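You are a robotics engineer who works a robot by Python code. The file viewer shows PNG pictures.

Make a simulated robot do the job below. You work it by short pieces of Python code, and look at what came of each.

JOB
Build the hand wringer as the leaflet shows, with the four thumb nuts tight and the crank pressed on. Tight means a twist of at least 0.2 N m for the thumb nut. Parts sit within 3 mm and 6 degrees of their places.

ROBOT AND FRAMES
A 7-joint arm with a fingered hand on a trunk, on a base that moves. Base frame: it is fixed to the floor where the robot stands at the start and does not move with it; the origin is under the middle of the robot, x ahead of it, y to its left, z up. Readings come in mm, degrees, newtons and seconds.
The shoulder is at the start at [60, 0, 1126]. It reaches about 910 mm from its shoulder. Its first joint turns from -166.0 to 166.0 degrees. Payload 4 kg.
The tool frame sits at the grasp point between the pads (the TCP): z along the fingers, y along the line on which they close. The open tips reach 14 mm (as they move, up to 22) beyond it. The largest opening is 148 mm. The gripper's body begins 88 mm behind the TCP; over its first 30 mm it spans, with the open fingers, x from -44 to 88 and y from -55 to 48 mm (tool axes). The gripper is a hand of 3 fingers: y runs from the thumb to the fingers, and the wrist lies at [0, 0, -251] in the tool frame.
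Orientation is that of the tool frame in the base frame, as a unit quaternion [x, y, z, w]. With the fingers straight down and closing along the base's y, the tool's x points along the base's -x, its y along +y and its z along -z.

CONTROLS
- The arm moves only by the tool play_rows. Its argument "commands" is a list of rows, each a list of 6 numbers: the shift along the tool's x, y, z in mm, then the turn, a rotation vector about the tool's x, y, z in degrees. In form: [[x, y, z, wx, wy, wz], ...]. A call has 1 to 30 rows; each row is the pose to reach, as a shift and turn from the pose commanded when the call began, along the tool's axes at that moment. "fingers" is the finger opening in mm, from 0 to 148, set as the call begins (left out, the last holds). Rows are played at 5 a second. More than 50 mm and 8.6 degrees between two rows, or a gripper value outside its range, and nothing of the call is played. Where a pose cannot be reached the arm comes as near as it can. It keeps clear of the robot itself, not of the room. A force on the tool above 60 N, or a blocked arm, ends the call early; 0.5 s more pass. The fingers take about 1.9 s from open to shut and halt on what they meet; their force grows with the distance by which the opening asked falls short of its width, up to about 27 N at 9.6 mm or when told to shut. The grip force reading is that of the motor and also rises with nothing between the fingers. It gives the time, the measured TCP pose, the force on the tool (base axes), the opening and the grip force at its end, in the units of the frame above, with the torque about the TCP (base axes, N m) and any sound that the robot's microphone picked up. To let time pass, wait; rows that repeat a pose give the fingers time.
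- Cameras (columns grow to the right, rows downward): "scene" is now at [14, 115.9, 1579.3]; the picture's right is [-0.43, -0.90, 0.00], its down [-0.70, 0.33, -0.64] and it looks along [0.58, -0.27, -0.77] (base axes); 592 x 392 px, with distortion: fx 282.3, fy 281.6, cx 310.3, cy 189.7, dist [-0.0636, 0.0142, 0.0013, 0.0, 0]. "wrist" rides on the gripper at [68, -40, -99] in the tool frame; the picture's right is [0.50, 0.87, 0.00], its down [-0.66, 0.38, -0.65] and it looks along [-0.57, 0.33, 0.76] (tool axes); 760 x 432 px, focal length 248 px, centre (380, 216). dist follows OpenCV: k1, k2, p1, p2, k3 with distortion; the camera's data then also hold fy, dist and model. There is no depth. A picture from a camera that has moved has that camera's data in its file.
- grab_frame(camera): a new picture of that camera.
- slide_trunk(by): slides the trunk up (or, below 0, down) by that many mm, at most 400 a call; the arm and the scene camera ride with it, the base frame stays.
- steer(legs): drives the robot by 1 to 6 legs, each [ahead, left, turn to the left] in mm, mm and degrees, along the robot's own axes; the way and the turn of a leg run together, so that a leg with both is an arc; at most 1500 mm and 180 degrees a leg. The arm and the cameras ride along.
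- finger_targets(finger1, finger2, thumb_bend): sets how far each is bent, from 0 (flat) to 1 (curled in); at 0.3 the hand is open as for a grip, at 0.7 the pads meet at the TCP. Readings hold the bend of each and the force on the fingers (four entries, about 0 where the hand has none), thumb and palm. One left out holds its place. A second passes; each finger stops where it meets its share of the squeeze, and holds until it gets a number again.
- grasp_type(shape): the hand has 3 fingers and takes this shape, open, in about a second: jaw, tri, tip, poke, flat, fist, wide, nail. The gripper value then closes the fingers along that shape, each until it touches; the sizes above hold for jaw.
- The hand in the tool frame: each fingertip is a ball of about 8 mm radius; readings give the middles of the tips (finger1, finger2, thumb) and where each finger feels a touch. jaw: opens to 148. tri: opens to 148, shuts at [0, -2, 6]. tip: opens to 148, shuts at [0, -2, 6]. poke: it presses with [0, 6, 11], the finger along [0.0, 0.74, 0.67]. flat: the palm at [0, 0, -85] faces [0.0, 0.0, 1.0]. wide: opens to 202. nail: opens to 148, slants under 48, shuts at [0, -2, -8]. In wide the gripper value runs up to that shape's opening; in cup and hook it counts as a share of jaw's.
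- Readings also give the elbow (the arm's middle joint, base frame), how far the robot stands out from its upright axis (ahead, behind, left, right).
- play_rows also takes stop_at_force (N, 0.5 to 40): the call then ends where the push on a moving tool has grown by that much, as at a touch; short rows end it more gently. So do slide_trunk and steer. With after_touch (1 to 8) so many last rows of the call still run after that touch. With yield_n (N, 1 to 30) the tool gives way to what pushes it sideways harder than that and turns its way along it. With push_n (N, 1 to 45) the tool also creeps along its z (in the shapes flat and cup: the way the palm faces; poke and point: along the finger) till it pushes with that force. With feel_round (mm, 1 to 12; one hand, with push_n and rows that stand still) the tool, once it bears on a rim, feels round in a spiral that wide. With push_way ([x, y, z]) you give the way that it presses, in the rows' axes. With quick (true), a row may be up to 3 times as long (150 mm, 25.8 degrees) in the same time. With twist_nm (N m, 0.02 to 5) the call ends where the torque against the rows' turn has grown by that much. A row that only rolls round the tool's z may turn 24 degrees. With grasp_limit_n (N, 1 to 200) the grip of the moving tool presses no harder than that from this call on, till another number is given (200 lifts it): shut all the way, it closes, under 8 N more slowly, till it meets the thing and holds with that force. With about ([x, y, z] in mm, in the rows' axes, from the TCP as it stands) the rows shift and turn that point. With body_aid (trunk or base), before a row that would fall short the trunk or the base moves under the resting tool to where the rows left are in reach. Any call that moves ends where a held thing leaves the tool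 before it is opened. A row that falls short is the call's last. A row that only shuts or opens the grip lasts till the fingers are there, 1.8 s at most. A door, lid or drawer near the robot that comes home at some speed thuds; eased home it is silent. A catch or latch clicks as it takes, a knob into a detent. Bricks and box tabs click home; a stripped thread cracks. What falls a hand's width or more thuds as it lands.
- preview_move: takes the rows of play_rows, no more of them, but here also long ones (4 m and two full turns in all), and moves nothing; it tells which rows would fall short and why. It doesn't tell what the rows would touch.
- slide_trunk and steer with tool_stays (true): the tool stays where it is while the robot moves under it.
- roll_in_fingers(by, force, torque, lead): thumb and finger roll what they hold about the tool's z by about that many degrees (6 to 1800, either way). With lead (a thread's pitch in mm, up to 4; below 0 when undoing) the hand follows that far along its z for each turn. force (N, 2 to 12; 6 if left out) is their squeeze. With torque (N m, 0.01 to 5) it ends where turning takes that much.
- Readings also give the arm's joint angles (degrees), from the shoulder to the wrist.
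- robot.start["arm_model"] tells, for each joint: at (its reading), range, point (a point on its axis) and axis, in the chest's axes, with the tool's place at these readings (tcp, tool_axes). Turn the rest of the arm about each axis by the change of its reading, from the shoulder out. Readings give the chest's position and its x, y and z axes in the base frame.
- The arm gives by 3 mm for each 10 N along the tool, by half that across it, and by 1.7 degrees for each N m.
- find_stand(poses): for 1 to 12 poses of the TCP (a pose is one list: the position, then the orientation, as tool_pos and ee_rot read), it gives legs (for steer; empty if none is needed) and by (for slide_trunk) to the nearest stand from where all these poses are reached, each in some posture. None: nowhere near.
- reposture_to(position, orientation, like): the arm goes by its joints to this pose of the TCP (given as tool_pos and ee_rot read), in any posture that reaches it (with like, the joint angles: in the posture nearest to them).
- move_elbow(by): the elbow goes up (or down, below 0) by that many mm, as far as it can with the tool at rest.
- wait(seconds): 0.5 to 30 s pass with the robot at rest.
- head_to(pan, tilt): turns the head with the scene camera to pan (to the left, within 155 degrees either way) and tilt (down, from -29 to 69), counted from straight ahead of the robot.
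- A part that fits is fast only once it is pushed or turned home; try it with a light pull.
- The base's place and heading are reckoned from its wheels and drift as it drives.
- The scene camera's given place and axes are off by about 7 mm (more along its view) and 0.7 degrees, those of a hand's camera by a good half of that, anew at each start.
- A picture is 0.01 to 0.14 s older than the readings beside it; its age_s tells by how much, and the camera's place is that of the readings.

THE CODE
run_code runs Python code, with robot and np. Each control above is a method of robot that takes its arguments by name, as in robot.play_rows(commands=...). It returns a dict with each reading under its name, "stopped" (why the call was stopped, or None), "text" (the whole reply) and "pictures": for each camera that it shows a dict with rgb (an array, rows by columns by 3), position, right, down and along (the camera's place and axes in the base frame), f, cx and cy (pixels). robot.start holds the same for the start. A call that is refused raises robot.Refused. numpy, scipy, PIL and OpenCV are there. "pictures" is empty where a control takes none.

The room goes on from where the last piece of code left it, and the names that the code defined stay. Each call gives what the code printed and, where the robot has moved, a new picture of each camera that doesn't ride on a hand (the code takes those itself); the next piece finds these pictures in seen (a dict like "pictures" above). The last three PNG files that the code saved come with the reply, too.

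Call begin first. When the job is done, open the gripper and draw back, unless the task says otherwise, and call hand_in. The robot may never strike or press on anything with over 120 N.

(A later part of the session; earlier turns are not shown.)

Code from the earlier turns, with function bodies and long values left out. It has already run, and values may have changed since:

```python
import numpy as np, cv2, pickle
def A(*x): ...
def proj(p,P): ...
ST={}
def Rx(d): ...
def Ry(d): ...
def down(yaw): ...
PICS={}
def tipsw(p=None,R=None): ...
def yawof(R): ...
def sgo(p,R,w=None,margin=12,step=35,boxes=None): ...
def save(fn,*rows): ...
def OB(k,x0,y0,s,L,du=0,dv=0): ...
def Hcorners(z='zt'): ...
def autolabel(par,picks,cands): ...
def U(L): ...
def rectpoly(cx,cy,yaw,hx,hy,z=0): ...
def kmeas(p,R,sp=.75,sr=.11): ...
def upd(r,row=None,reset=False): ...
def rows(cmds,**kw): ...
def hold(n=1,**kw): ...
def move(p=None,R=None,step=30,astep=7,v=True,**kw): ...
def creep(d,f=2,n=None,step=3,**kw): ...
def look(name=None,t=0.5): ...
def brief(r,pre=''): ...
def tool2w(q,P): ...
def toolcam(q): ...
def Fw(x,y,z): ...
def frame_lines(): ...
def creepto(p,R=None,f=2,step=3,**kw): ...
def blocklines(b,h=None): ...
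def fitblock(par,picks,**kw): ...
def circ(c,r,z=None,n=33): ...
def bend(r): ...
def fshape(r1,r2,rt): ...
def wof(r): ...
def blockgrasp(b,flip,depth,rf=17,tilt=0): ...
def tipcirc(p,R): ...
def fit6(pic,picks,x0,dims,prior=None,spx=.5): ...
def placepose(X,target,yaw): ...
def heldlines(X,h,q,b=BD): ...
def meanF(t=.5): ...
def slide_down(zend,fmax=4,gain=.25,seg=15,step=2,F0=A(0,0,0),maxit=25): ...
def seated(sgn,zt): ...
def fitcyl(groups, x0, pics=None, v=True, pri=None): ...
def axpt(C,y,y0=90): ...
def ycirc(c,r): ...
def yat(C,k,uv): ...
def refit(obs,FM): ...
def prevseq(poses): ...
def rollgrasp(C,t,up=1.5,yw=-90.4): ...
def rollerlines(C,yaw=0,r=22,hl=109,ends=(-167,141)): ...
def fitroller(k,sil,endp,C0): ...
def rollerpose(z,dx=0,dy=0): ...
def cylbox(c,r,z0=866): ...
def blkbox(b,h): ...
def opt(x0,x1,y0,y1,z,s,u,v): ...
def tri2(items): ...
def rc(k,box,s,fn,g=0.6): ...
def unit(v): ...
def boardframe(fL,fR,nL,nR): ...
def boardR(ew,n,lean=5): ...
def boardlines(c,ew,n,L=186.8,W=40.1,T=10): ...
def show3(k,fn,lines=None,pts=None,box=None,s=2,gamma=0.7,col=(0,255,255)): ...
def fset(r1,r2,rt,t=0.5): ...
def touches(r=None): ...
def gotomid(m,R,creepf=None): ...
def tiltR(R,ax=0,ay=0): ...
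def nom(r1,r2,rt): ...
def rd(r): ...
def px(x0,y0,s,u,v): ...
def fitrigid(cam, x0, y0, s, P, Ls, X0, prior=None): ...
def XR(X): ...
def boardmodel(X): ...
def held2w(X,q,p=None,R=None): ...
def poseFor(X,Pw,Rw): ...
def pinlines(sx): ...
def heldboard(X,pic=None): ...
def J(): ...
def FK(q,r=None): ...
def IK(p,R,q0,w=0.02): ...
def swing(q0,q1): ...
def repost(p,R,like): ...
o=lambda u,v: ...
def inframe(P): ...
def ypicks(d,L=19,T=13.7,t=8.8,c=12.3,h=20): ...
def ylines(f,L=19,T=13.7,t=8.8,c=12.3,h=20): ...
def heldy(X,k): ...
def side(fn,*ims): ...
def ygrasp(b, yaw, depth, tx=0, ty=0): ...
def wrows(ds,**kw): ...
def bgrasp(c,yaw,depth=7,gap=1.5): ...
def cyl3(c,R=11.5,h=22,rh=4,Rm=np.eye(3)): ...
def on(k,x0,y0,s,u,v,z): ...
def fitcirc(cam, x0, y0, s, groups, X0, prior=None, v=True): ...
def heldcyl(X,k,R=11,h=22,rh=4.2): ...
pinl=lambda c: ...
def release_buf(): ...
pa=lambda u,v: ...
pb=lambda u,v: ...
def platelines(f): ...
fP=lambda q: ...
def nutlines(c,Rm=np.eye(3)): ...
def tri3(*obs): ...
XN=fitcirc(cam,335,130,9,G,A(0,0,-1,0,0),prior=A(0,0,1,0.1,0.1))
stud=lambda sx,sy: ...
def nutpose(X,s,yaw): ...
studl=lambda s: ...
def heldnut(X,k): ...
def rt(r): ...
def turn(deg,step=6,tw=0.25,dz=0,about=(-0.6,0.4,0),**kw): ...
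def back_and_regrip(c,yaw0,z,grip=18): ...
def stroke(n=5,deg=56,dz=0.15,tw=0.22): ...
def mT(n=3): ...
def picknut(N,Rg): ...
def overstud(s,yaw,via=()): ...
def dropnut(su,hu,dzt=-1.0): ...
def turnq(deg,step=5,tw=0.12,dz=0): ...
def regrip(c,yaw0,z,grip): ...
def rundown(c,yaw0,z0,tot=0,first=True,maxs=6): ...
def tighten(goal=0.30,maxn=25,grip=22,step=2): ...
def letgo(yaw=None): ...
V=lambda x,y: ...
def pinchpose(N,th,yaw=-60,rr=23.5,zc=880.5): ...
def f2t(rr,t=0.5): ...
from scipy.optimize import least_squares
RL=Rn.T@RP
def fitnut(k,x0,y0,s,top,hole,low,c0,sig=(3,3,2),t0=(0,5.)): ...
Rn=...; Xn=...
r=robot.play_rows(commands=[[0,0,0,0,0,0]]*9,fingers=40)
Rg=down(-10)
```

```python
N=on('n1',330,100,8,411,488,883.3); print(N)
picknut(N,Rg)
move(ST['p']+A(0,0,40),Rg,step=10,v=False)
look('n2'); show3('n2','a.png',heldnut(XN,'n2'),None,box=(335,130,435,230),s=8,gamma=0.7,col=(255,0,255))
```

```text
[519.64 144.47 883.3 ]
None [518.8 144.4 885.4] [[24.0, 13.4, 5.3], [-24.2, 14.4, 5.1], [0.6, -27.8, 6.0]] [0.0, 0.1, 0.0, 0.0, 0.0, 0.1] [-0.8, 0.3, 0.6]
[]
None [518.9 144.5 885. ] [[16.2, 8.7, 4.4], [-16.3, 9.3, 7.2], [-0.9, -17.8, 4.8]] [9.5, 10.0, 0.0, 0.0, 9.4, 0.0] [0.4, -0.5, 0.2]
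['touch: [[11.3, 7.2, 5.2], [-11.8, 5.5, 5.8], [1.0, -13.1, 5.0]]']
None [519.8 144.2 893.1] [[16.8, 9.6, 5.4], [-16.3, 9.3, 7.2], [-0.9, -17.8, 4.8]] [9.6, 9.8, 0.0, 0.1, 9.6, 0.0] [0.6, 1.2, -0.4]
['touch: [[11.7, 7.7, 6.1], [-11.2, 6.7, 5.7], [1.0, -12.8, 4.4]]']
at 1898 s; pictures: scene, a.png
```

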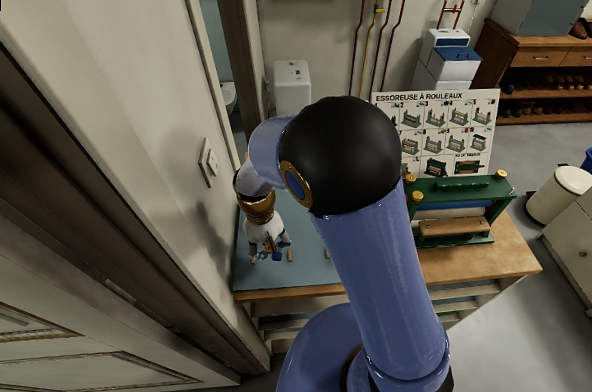

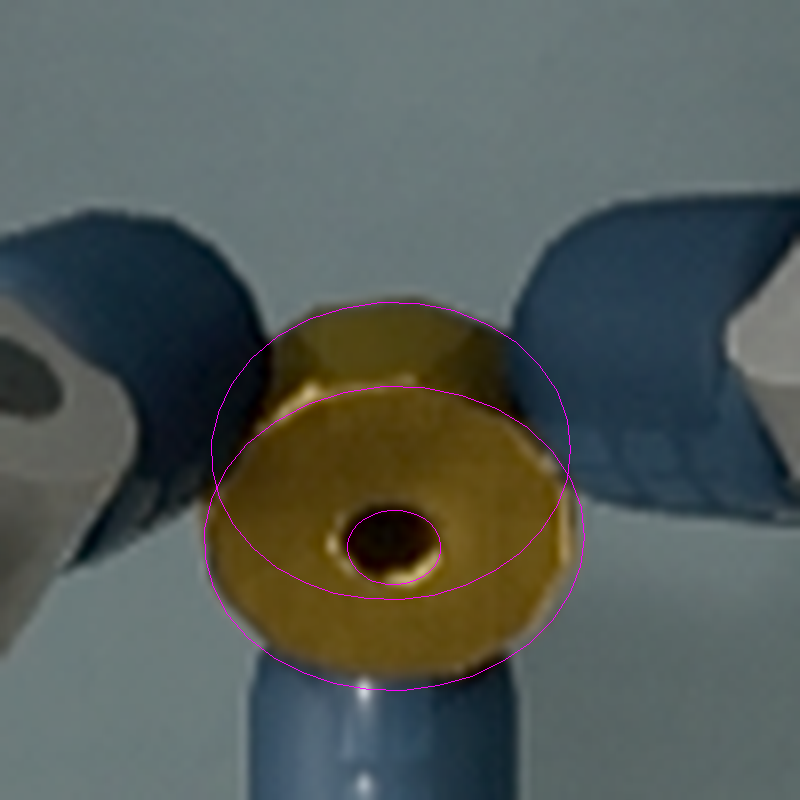

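```python
S=stud(-1,-1)+A(0.4,0,0); print(S)
via=[A(600,90,1000),A(625,-20,1090),A(625,-130,1130),A(605,-300,1130),A(565,-460,1125)]
print(prevseq([(v,down(5)) for v in via]))
pN,RN=overstud(S,5,via); rd(ST['r'])
```

```text
[ 557.86 -473.93 1058.8 ]
every row is in reach
joints [  35.   36.  -23.   64.   13.   83. -151.] turn [350.0, -20.0] elbow [ 369. -208. 1377.]
[ 0.2   0.01 21.26] [ 0.82  0.06 22.1 ]
None [ 558.3 -474.1 1098.2] [[15.8, 8.2, 5.0], [-15.8, 8.5, 5.4], [-0.9, -17.8, 4.8]] [9.7, 9.5, 0.0, 0.0, 10.5, 0.0] [-0.5, -0.3, -0.6]
['touch: [[10.6, 6.2, 5.2], [-11.2, 5.5, 4.8], [0.1, -12.5, 4.3]]']
at 1907 s; pictures: scene, a.png
```

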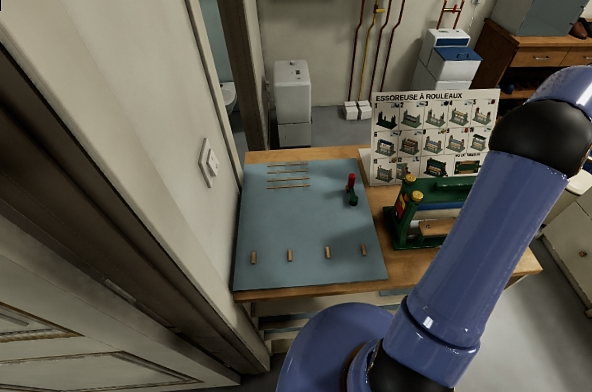

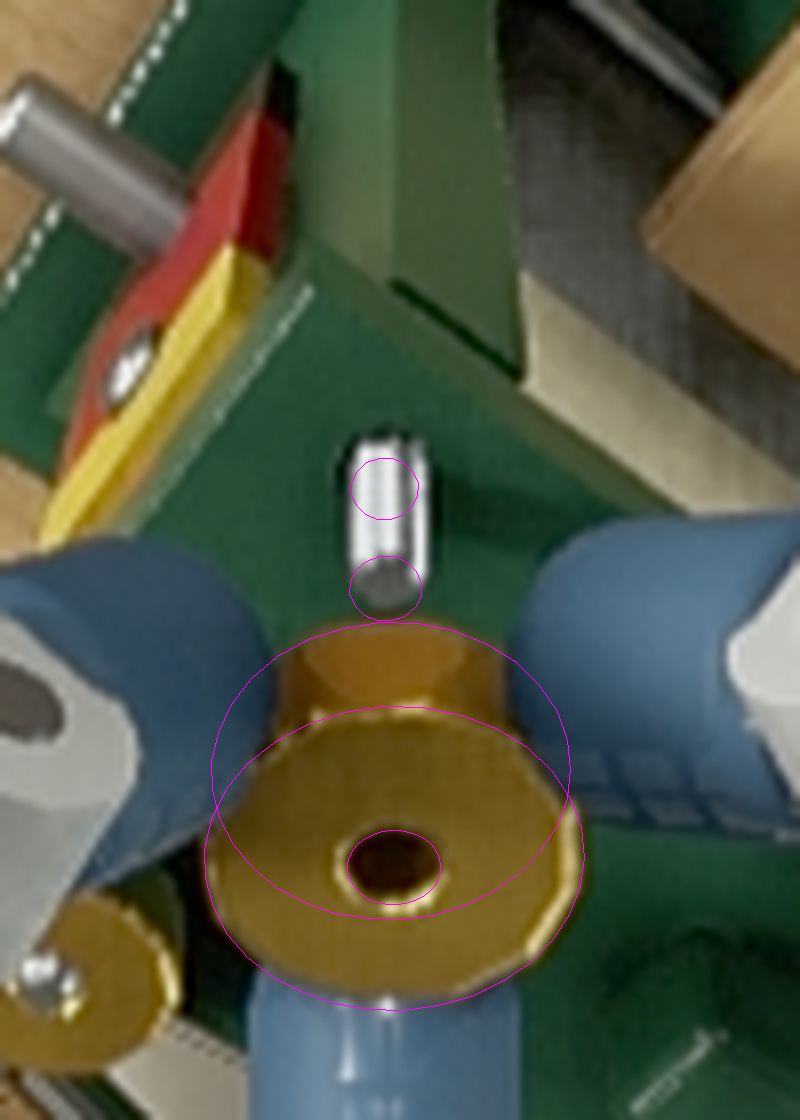

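```python
st=dropnut((388,580),(390,863))
look('g4'); show3('g4','a.png',heldnut(XN,'g4')+studl(S),None,box=(335,90,435,230),s=7,gamma=0.7,col=(255,0,255))
```

```text
[ 557.09 -474.25 1058.8 ] [ 557.71 -473.9  1096.35] [-0.62 -0.35 -0.  ]
[-0.8  -0.29  7.43] [-0.68 -0.54  8.2 ]
stopped in row 26: the force on the tool changed by as much as was asked; the commanded pose now lies on the row's line, as far along as the tool got [ 557.7 -474.9 1058.3] [[13.9, 8.5, 5.3], [-14.9, 8.0, 5.5], [0.5, -16.0, 3.7]] [9.3, 9.5, 0.1, 0.0, 9.4, 0.0] [0.5, -0.2, 1.8]
['touch: [[11.1, 6.3, 5.2], [-11.0, 5.7, 5.2], [0.6, -12.4, 3.9]]']
[  0.22  -0.74 -17.8 ] [  0.22  -0.74 -17.8 ] [-0.01, -0.02, -0.02]
at 1914 s; pictures: scene, a.png
```

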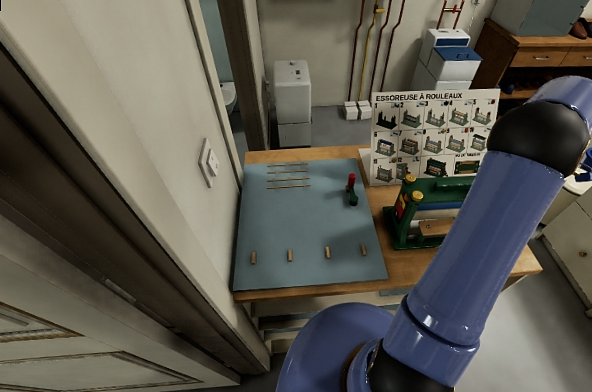

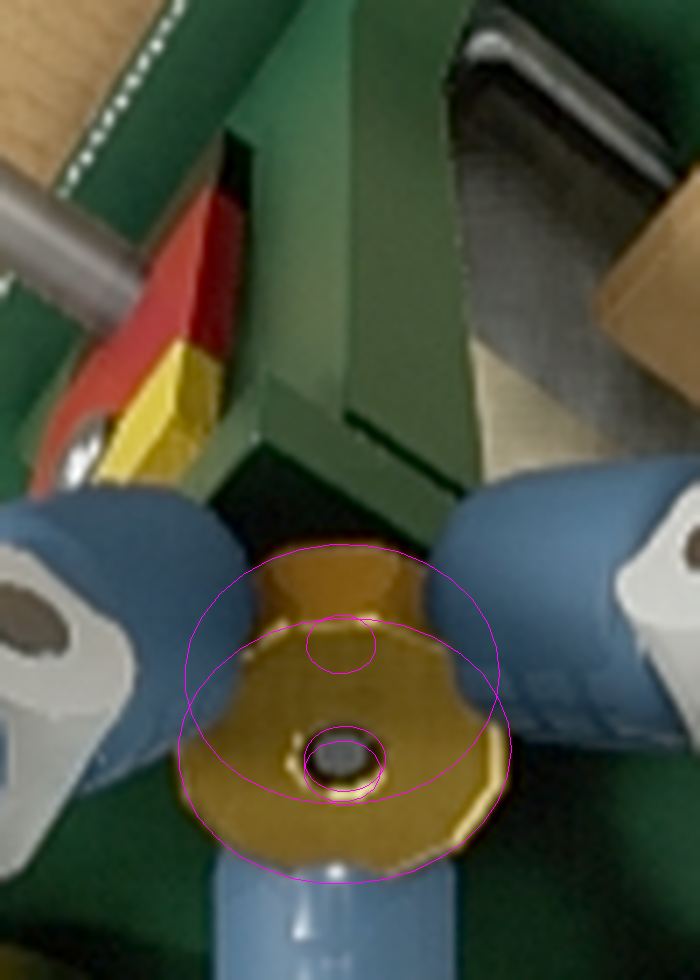

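```python
c=A(557.4,-474.5,0)
wrows([(0,0,0.5)]*2)
tot=rundown(c,5,1059.0)
```

```text
total 285
None [ 557.6 -475.4 1058.1] yaw 80.3 F [0.6, -0.1, -0.2] T [0.0, 0.01, 0.01] [9.1, 9.9, 0.1, 0.0, 9.3] [70.0, -310.0] []
None [ 556.9 -474.6 1057.8] yaw 4.9 F [-0.1, 2.0, -0.2] T [0.06, 0.01, -0.04] [14.0, 13.8, 0.1, 0.0, 12.3] [350.0, -30.0] []
total 570
None [ 559.1 -474.4 1057.6] yaw 79.9 F [-1.7, 1.1, 0.6] T [-0.02, 0.05, -0.01] [14.7, 15.2, 0.0, 0.0, 12.3] [70.0, -310.0] []
None [ 559.5 -474.7 1057. ] yaw 4.8 F [-0.2, 0.6, -0.2] T [0.03, 0.01, 0.07] [8.5, 9.1, 0.0, 0.0, 8.5] [350.0, -30.0] []
total 855
None [ 558.7 -474.2 1056.6] yaw 80.0 F [-2.0, 0.1, 0.3] T [0.03, 0.05, 0.0] [8.8, 9.8, 0.0, 0.0, 9.0] [70.0, -310.0] []
None [ 557.2 -473.  1057. ] yaw 4.8 F [0.9, 0.0, 0.5] T [-0.02, 0.0, -0.01] [11.1, 11.0, 0.1, 0.1, 11.4] [350.0, -30.0] []
total 1140
None [ 556.9 -473.6 1056.6] yaw 79.9 F [2.8, -2.0, -0.1] T [-0.06, -0.05, 0.1] [14.9, 13.5, 0.1, 0.0, 17.0] [70.0, -310.0] []
None [ 558.2 -474.  1056.7] yaw 5.0 F [-0.7, -0.2, 0.2] T [0.0, 0.04, -0.01] [10.4, 10.5, 0.0, 0.0, 10.7] [350.0, -30.0] []
total 1184
stopped in row 10: the torque grew by the amount asked; the commanded pose is now the measured one [ 557.9 -474.5 1055.5] yaw -39.4 F [0.0, 0.2, -0.3] T [0.0, 0.01, 0.13] [14.0, 14.9, 0.0, 0.0, 14.3] [310.0, -70.0] []
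['touch: [[11.1, 5.6, 4.5], [-11.6, 5.1, 3.4], [-0.1, -13.1, 5.3]]']
at 2022 s; pictures: scene
```

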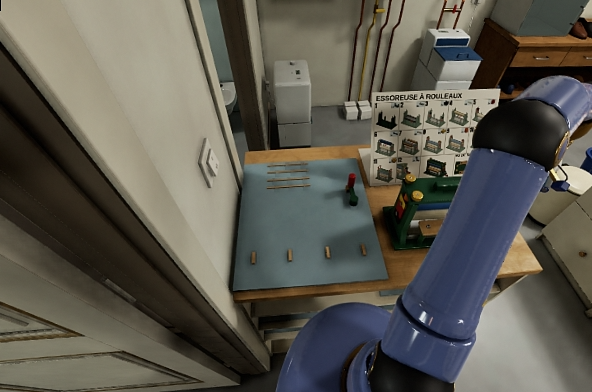

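```python
wrows([(0,0,1.0)]*2)
t=tighten(maxn=30,step=3); rt(ST['r'])
```

```text
[(0.15, 2.2, 17.1), (0.14, 2.5, 18.0), (0.17, 3.9, 16.7), (0.19, 3.6, 18.1), (0.2, 1.7, 18.1), (0.21, 1.7, 18.4), (0.19, 2.3, 17.4), (0.21, 2.1, 18.0), (0.24, 2.0, 18.4), (0.23, 1.3, 18.6), (0.26, 0.6, 18.9), (0.26, 1.8, 19.0), (0.29, 1.8, 18.8), (0.29, 1.7, 18.5), (0.29, 1.3, 18.7), (0.3, 2.3, 18.9)]
None [ 558.4 -474.6 1056.9] [[15.0, 7.7, 5.3], [-15.5, 7.7, 5.1], [-0.1, -18.5, 3.9]] [18.9, 19.1, 0.1, 0.1, 16.9, 0.0] [2.1, 1.0, -0.1]
['touch: [[11.0, 5.8, 5.4], [-10.9, 6.3, 5.5], [0.0, -13.1, 4.0]]']
None [ 558.4 -474.6 1056.9] yaw -85.7 F [2.1, 1.0, -0.1] T [-0.02, -0.03, 0.3] [18.9, 19.1, 0.1, 0.1, 16.9] None []
at 2054 s; pictures: scene
```

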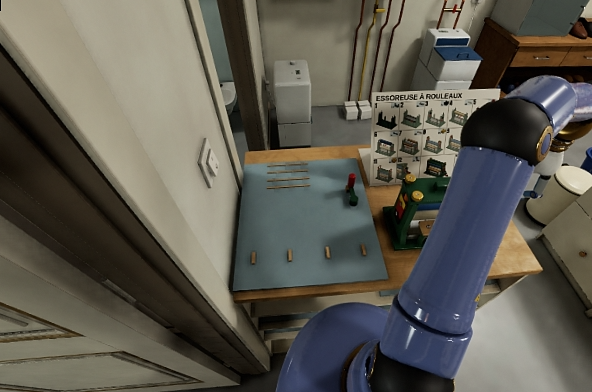

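```python
letgo(yaw=0)
def retest(c,yaw0):
    move(A(c[0],c[1],1110),down(yaw0),v=False)
    r=robot.play_rows(commands=[[0,0,0,0,0,0]]*4,fingers=37); upd(r)
    move(A(c[0],c[1],1078),down(yaw0),step=15,v=False)
    look('g5'); show3('g5','a.png',nutlines(A(c[0],c[1],1056.8)),None,box=(335,100,435,220),s=7,gamma=0.7,col=(255,0,255))
retest((613.1,-475.1),-10); J()
```

```text
None [ 558.1 -473.9 1057.1] yaw -86.5 F [-0.2, 0.2, 0.2] T [0.0, 0.01, 0.01] [0.0, 0.1, 0.0, 0.0, 0.0] [260.0, -120.0] []
joints [  32.   45.  -25.   56.   18.   82. -133.] turn None elbow [ 408. -223. 1343.]
at 2064 s; pictures: scene, a.png
```

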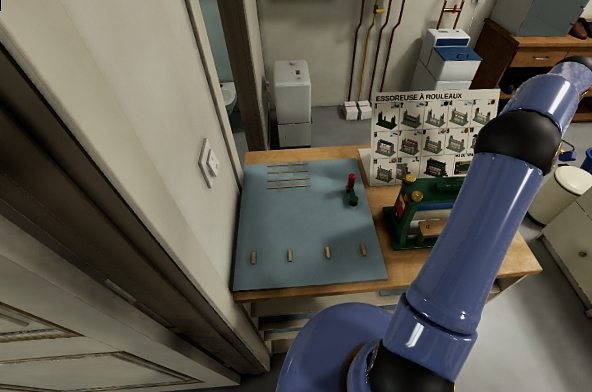

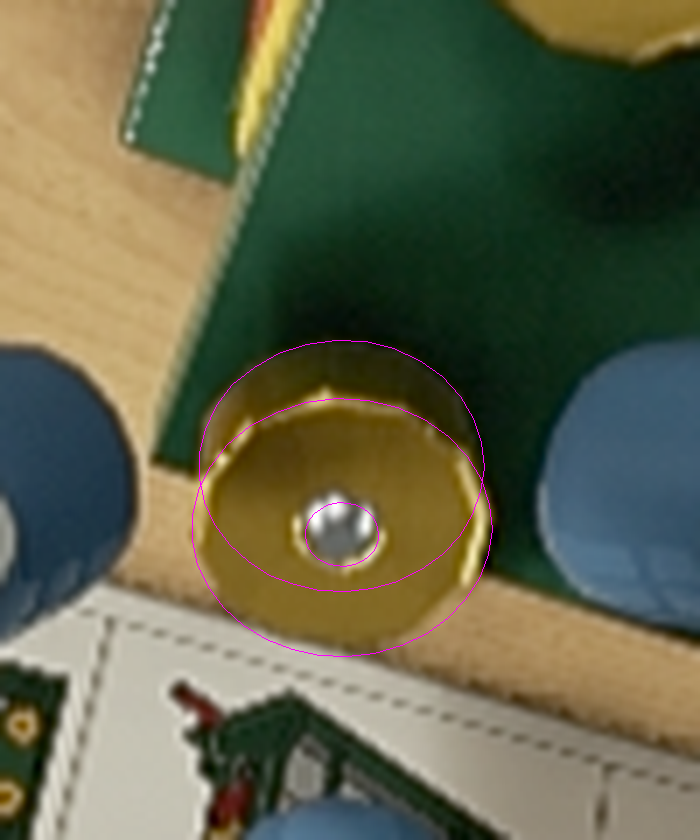

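```python
def testnut(c,yaw0,goal=0.28):
    creepto(A(c[0],c[1],1057.2),down(yaw0),2.5,2); assert not ST['r']['stopped'], ST['r']['text']
    r=robot.play_rows(commands=[[0,0,0,0,0,0]]*6,fingers=10,grasp_limit_n=22); upd(r); rt(r)
    log=[]; y0=yawof(ST['R'])
    for i in range(22):
        t=mT(2); r=ST['r']; log.append((round((y0-yawof(ST['R'])+180)%360-180),round(t,2),round(float(np.linalg.norm(r['contact_force'])),1)))
        if t>=goal or np.linalg.norm(r['contact_force'])>7: break
        turnq(2.5,1.25,0.15)
    print(log); rd(ST['r'])
testnut((612.8,-475.0),-10)
```

```text
None [ 613.1 -474.7 1055.6] yaw -10.3 F [-0.4, 0.7, -0.4] T [0.0, -0.01, -0.1] [17.2, 17.9, 0.0, 0.0, 17.5] [320.0, -40.0] []
[(0, -0.08, 0.6), (2, -0.04, 3.2), (5, 0.01, 2.5), (7, 0.07, 2.6), (9, 0.16, 2.1), (12, 0.23, 2.6), (14, 0.28, 2.4)]
None [ 611.9 -476.4 1056.5] [[14.6, 8.2, 4.2], [-15.3, 8.7, 4.1], [0.1, -17.0, 3.5]] [16.5, 19.7, 0.0, 0.0, 17.7, 0.0] [2.2, -0.9, 0.1]
['touch: [[11.3, 5.6, 4.1], [-10.3, 6.3, 4.1], [0.0, -13.0, 3.6]]']
at 2081 s; pictures: scene
```

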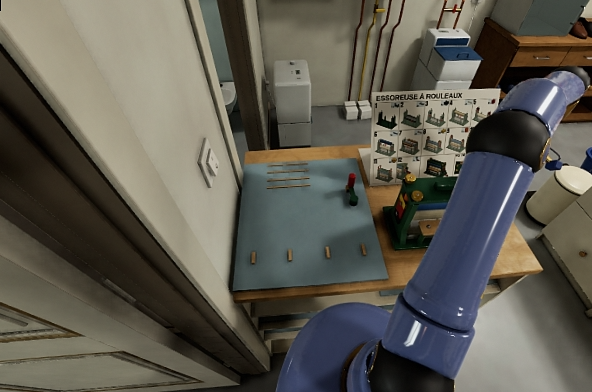

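```python
letgo()
move(A(612,-350,1125),down(-10),v=False); move(A(590,-240,1120),down(-10),v=False); J()
retest((562.0,-224.4),-10); J()
```

```text
None [ 612.4 -475.4 1057.3] yaw -25.0 F [-0.7, 0.5, 0.9] T [0.01, 0.02, 0.0] [0.0, 0.1, 0.0, 0.0, 0.1] [310.0, -60.0] []
joints [   1.   14.  -27.   97.    7.   70. -109.] turn [330.0, -60.0] elbow [ 311.  -88. 1442.]
joints [  -0.   11.  -26.  108.    5.   62. -108.] turn None elbow [ 292.  -84. 1448.]
at 2090 s; pictures: scene, a.png
```

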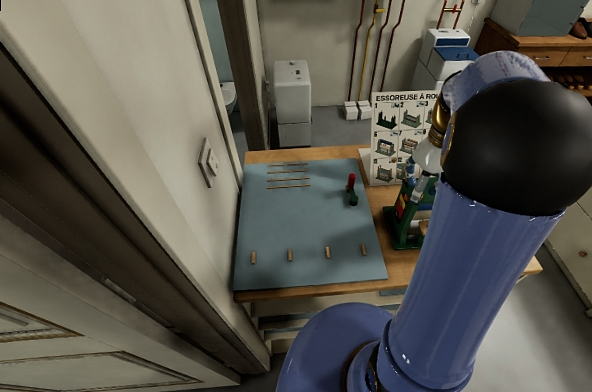

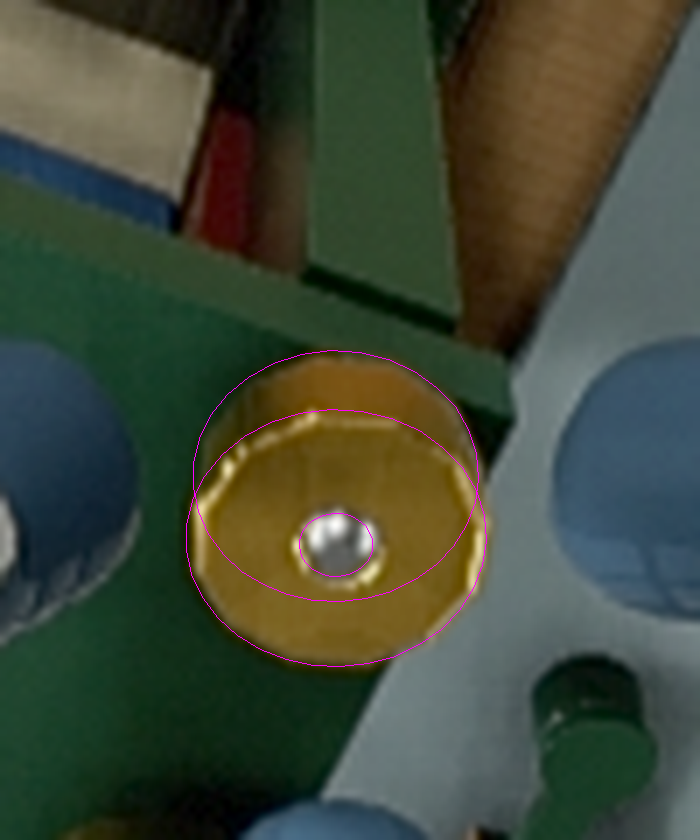

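```python
testnut((562.3,-224.2),-10)
```

```text
None [ 563.1 -223.6 1056.2] yaw -10.0 F [-0.7, -0.1, -0.3] T [-0.01, -0.01, -0.05] [11.6, 10.2, 0.0, 0.0, 12.0] [330.0, -70.0] []
[(0, -0.02, 2.1), (2, 0.01, 1.0), (5, 0.08, 1.4), (7, 0.17, 1.8), (9, 0.21, 3.2), (12, 0.28, 3.4), (14, 0.32, 3.3)]
None [ 564.9 -224.4 1056.5] [[15.9, 7.7, 4.0], [-14.9, 8.0, 4.7], [-0.2, -18.0, 4.0]] [17.7, 15.1, 0.1, 0.0, 18.5, 0.1] [-2.5, -0.5, -2.1]
['touch: [[12.3, 6.8, 4.2], [-10.9, 5.5, 3.6], [0.2, -14.0, 3.6]]']
at 2110 s; pictures: scene
```

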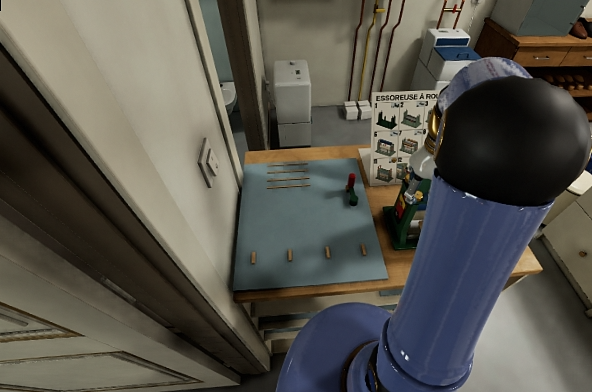

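```python
letgo()
print(list(PICS.keys()))
move(A(600,-170,1125),down(-10),v=False); move(A(640,-110,1080),down(-10),v=False)
sgo(A(672,-108,985),down(-30)); J()
look('c0'); show3('c0','a.png',None,None,None,s=2,gamma=0.6)
```

```text
None [ 563.2 -222.8 1057.9] yaw -25.0 F [-0.9, 0.4, 2.4] T [0.0, -0.11, 0.04] [0.0, 2.0, 0.1, 0.0, 0.0] [320.0, -80.0] []
['l0', 'ha', 'hb', 'hc', 'hd', 's1', 'l1', 'r1_0', 'r1_1', 'r1_2', 'r1_3', 'r1_4', 'r2_0', 'r2_1', 'r2_2', 'r2_3', 'r2_4', 'r3_0', 'r3_1', 'c0', 'c8', 'c9', 'c2', 'c3', 'c5', 'c1', 'c4', 'c6', 'f0', 'f1', 'f2', 'f3', 'm0', 'm1', 'm2', 'm3', 'm4', 's2', 'wa', 'wb', 'k2', 'k1', 'k0', 'y0', 'y1', 'pL0', 'pR0', 'pR1', 'pL1', 'pL2', 't0', 't1', 't2', 't2t', 't3', 't4', 't5', 't6', 'k4', 'k7', 'k6', 'k3', 'g0', 'g1', 'g2', 'g3', 'g4', 'g5', 'g6', 'g7', 's3', 'v0', 'v1', 'ro0', 'ro1', 'ro2', 'ref0', 'ref1', 'sc', 'v2', 'v3', 'v4', 'k8', 'k9', 'rr0', 'rr1', 'b0', 'b1', 'b2', 'b3', 'p0', 'p1', 'n0', 'n1', 'n2', 'ga', 'gb', 'w0', 'w1', 'w2', 'w3', 'w4', 'w5', 'w6', 'w7', 'w8']
joints [-12.  31. -22.  97.  14.  55. -75.] turn [280.0, -150.0] elbow [ 399.  -35. 1390.]
at 2117 s; pictures: scene, a.png
```

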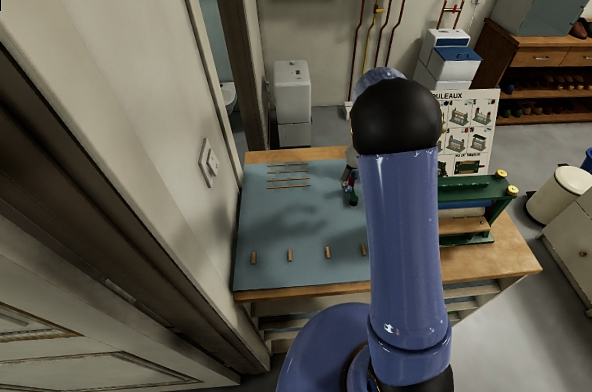

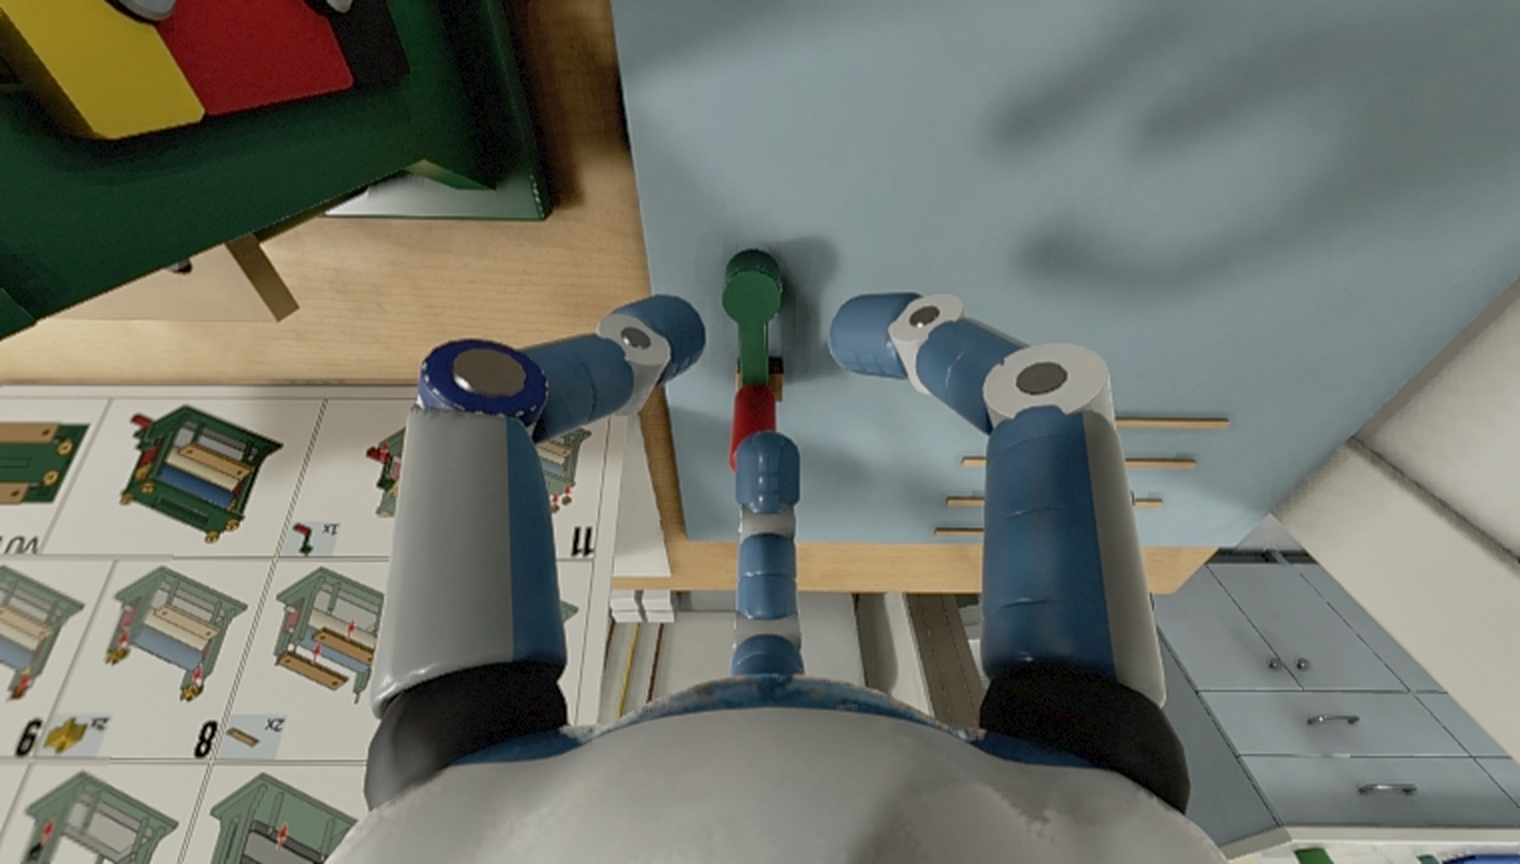

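```python
show3('r3_0','a.png',s=2,gamma=0.8); show3('r3_1','b.png',s=2,gamma=0.8)
show3('c0','c.png',None,None,(330,110,430,250),s=8,gamma=0.6)
```

```text
at 2117 s; pictures: a.png, b.png, c.png
```

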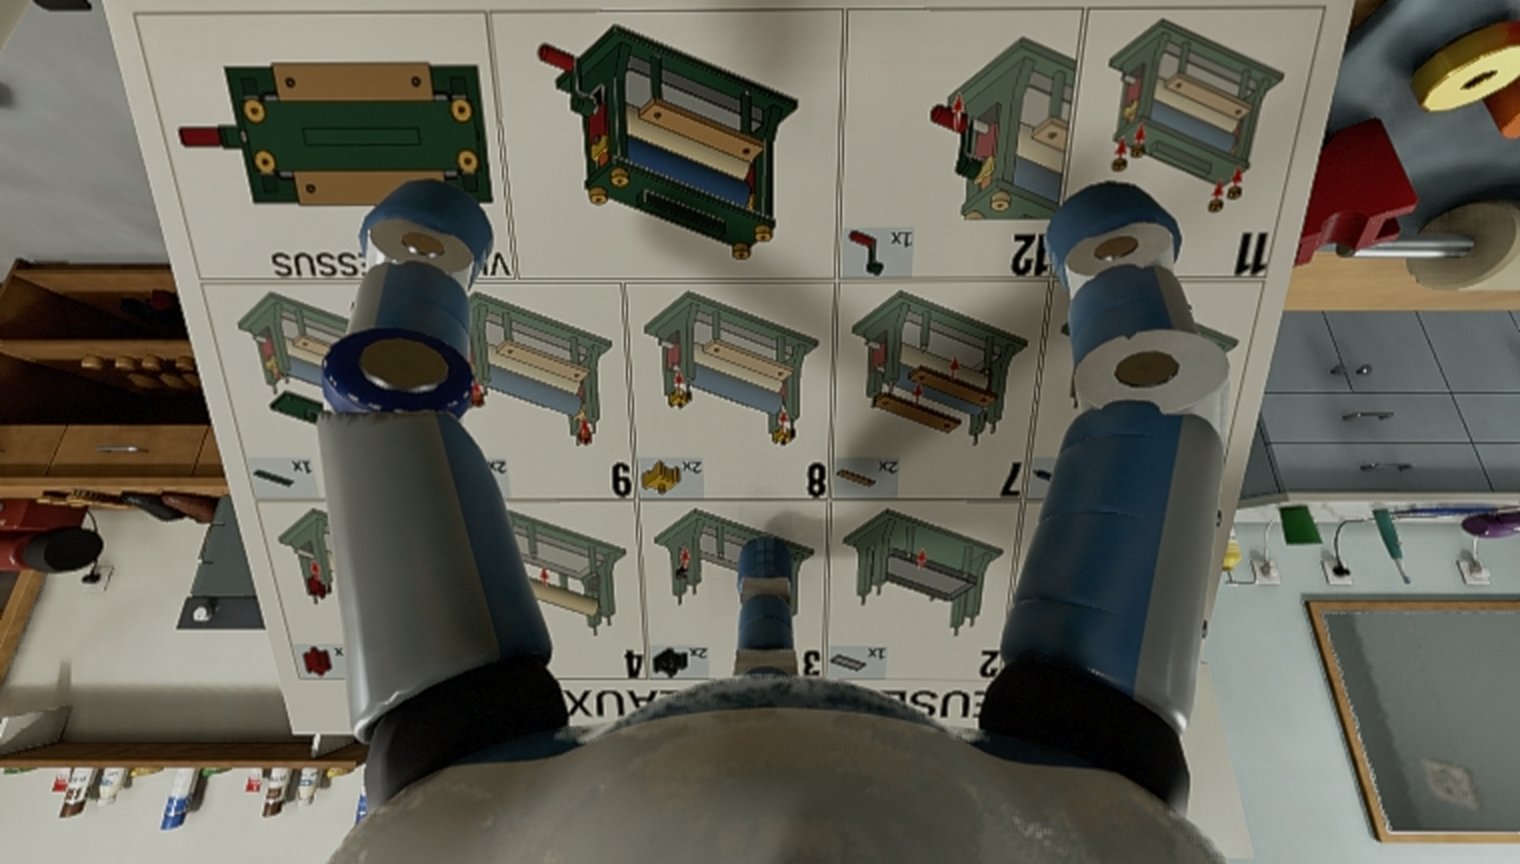

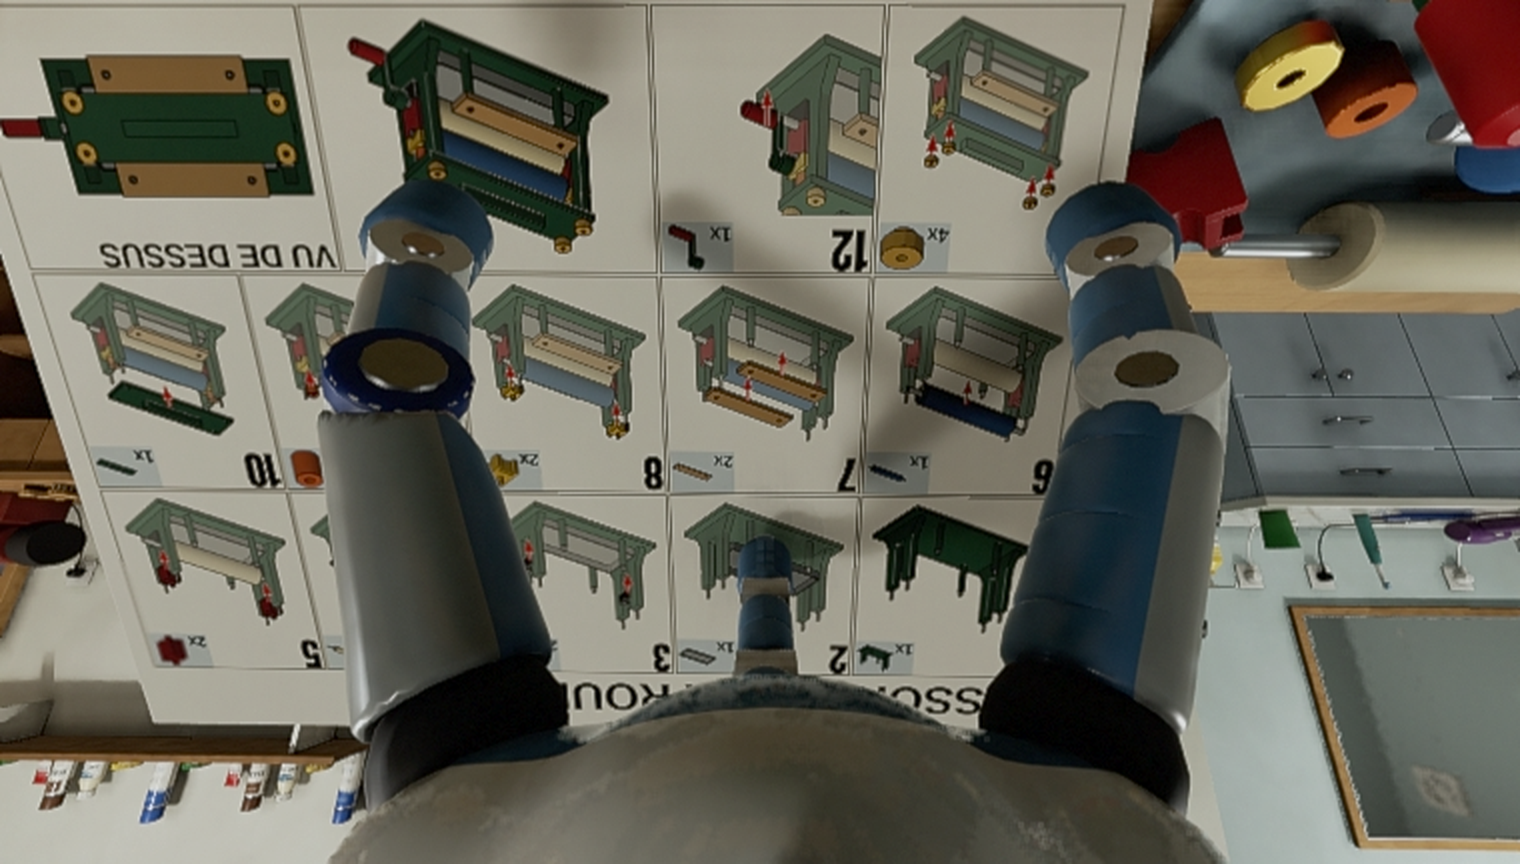

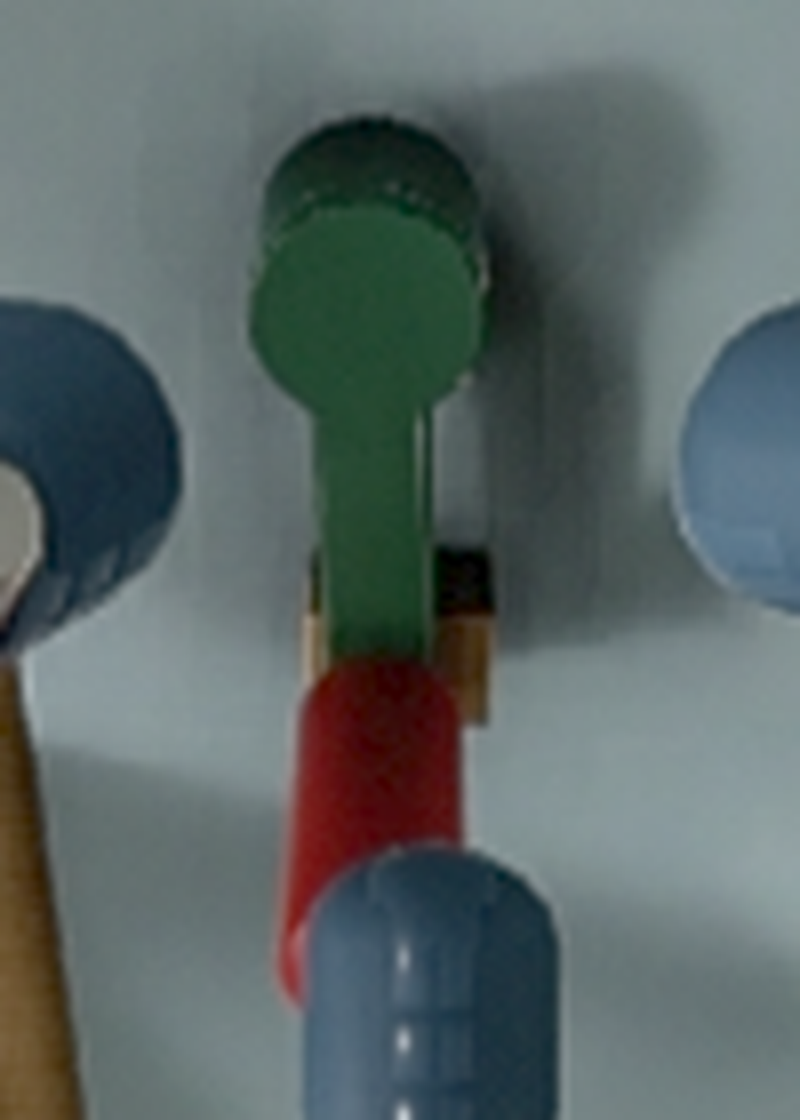

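```python
def crop(k,box,s,g=0.6): return show3(k,None,None,None,box,s=s,gamma=g).rotate(180)
a=crop('r3_0',(80,20,170,115),8); b=crop('r3_0',(260,5,345,115),7); c=crop('r3_0',(420,10,540,140),6)
a.save('a.png'); b.save('b.png'); c.save('c.png')
```

```text
at 2117 s; pictures: a.png, b.png, c.png
```

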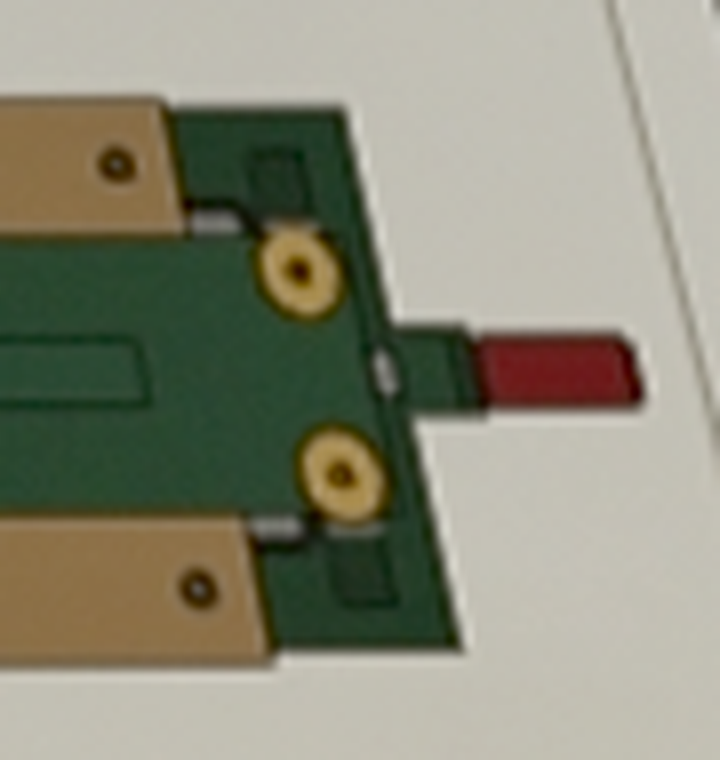

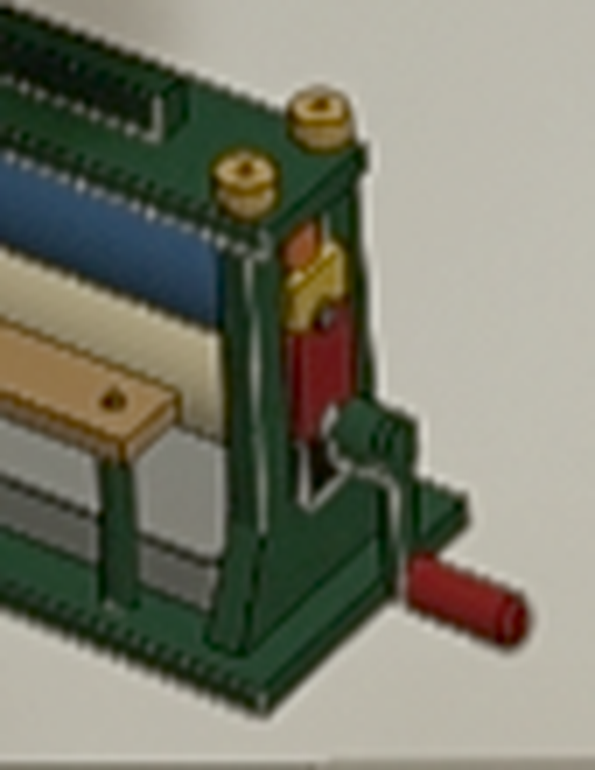

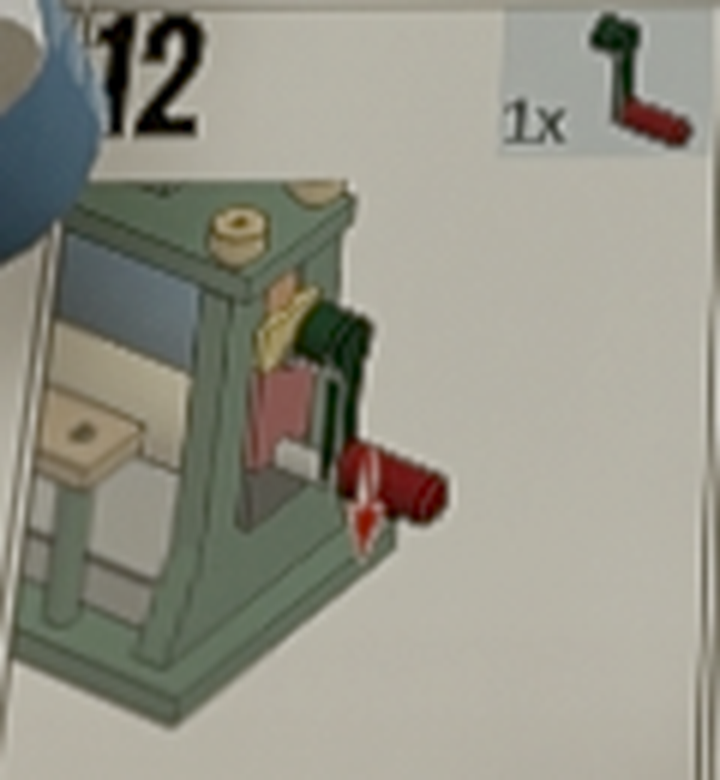

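```python
sgo(A(640,-40,1010),down(-30))
ims=[]
for i,(pan,tilt) in enumerate(((-55,55),(-100,55))):
    r=robot.head_to(pan=pan,tilt=tilt); upd(r); robot.wait(seconds=0.5)
    g=robot.grab_frame(camera='scene'); PICS['fl%d'%i]=g['pictures']['scene']
print({k:v for k,v in PICS['fl0'].items() if k!='rgb'})
circ=lambda cx,cy,r,z=0:[A(cx+r*np.cos(t),cy+r*np.sin(t),z) for t in np.linspace(0,2*np.pi,60)]
for i in range(2):
    p=PICS['fl%d'%i]
    Ls=[[q for q in circ(135,yy,330) if (q-p['position'])@p['along']>300] for yy in (-68,-700)]
    show3(p,'ab'[i]+'.png',[L for L in Ls if len(L)>1],None,None,s=2.4,gamma=0.8)
```

```text
{'position': array([ 120.9,   19.4, 1571.8]), 'right': array([-0.82, -0.57,  0.  ]), 'down': array([-0.47,  0.67, -0.57]), 'along': array([ 0.33, -0.47, -0.82]), 'f': 282.3, 'cx': 310.3, 'cy': 189.7, 'fy': 281.6, 'dist': array([-0.06,  0.01,  0.  ,  0.  ,  0.  ]), 'model': 'radial', 'age_s': 0.041}
at 2123 s; pictures: scene, a.png, b.png
```

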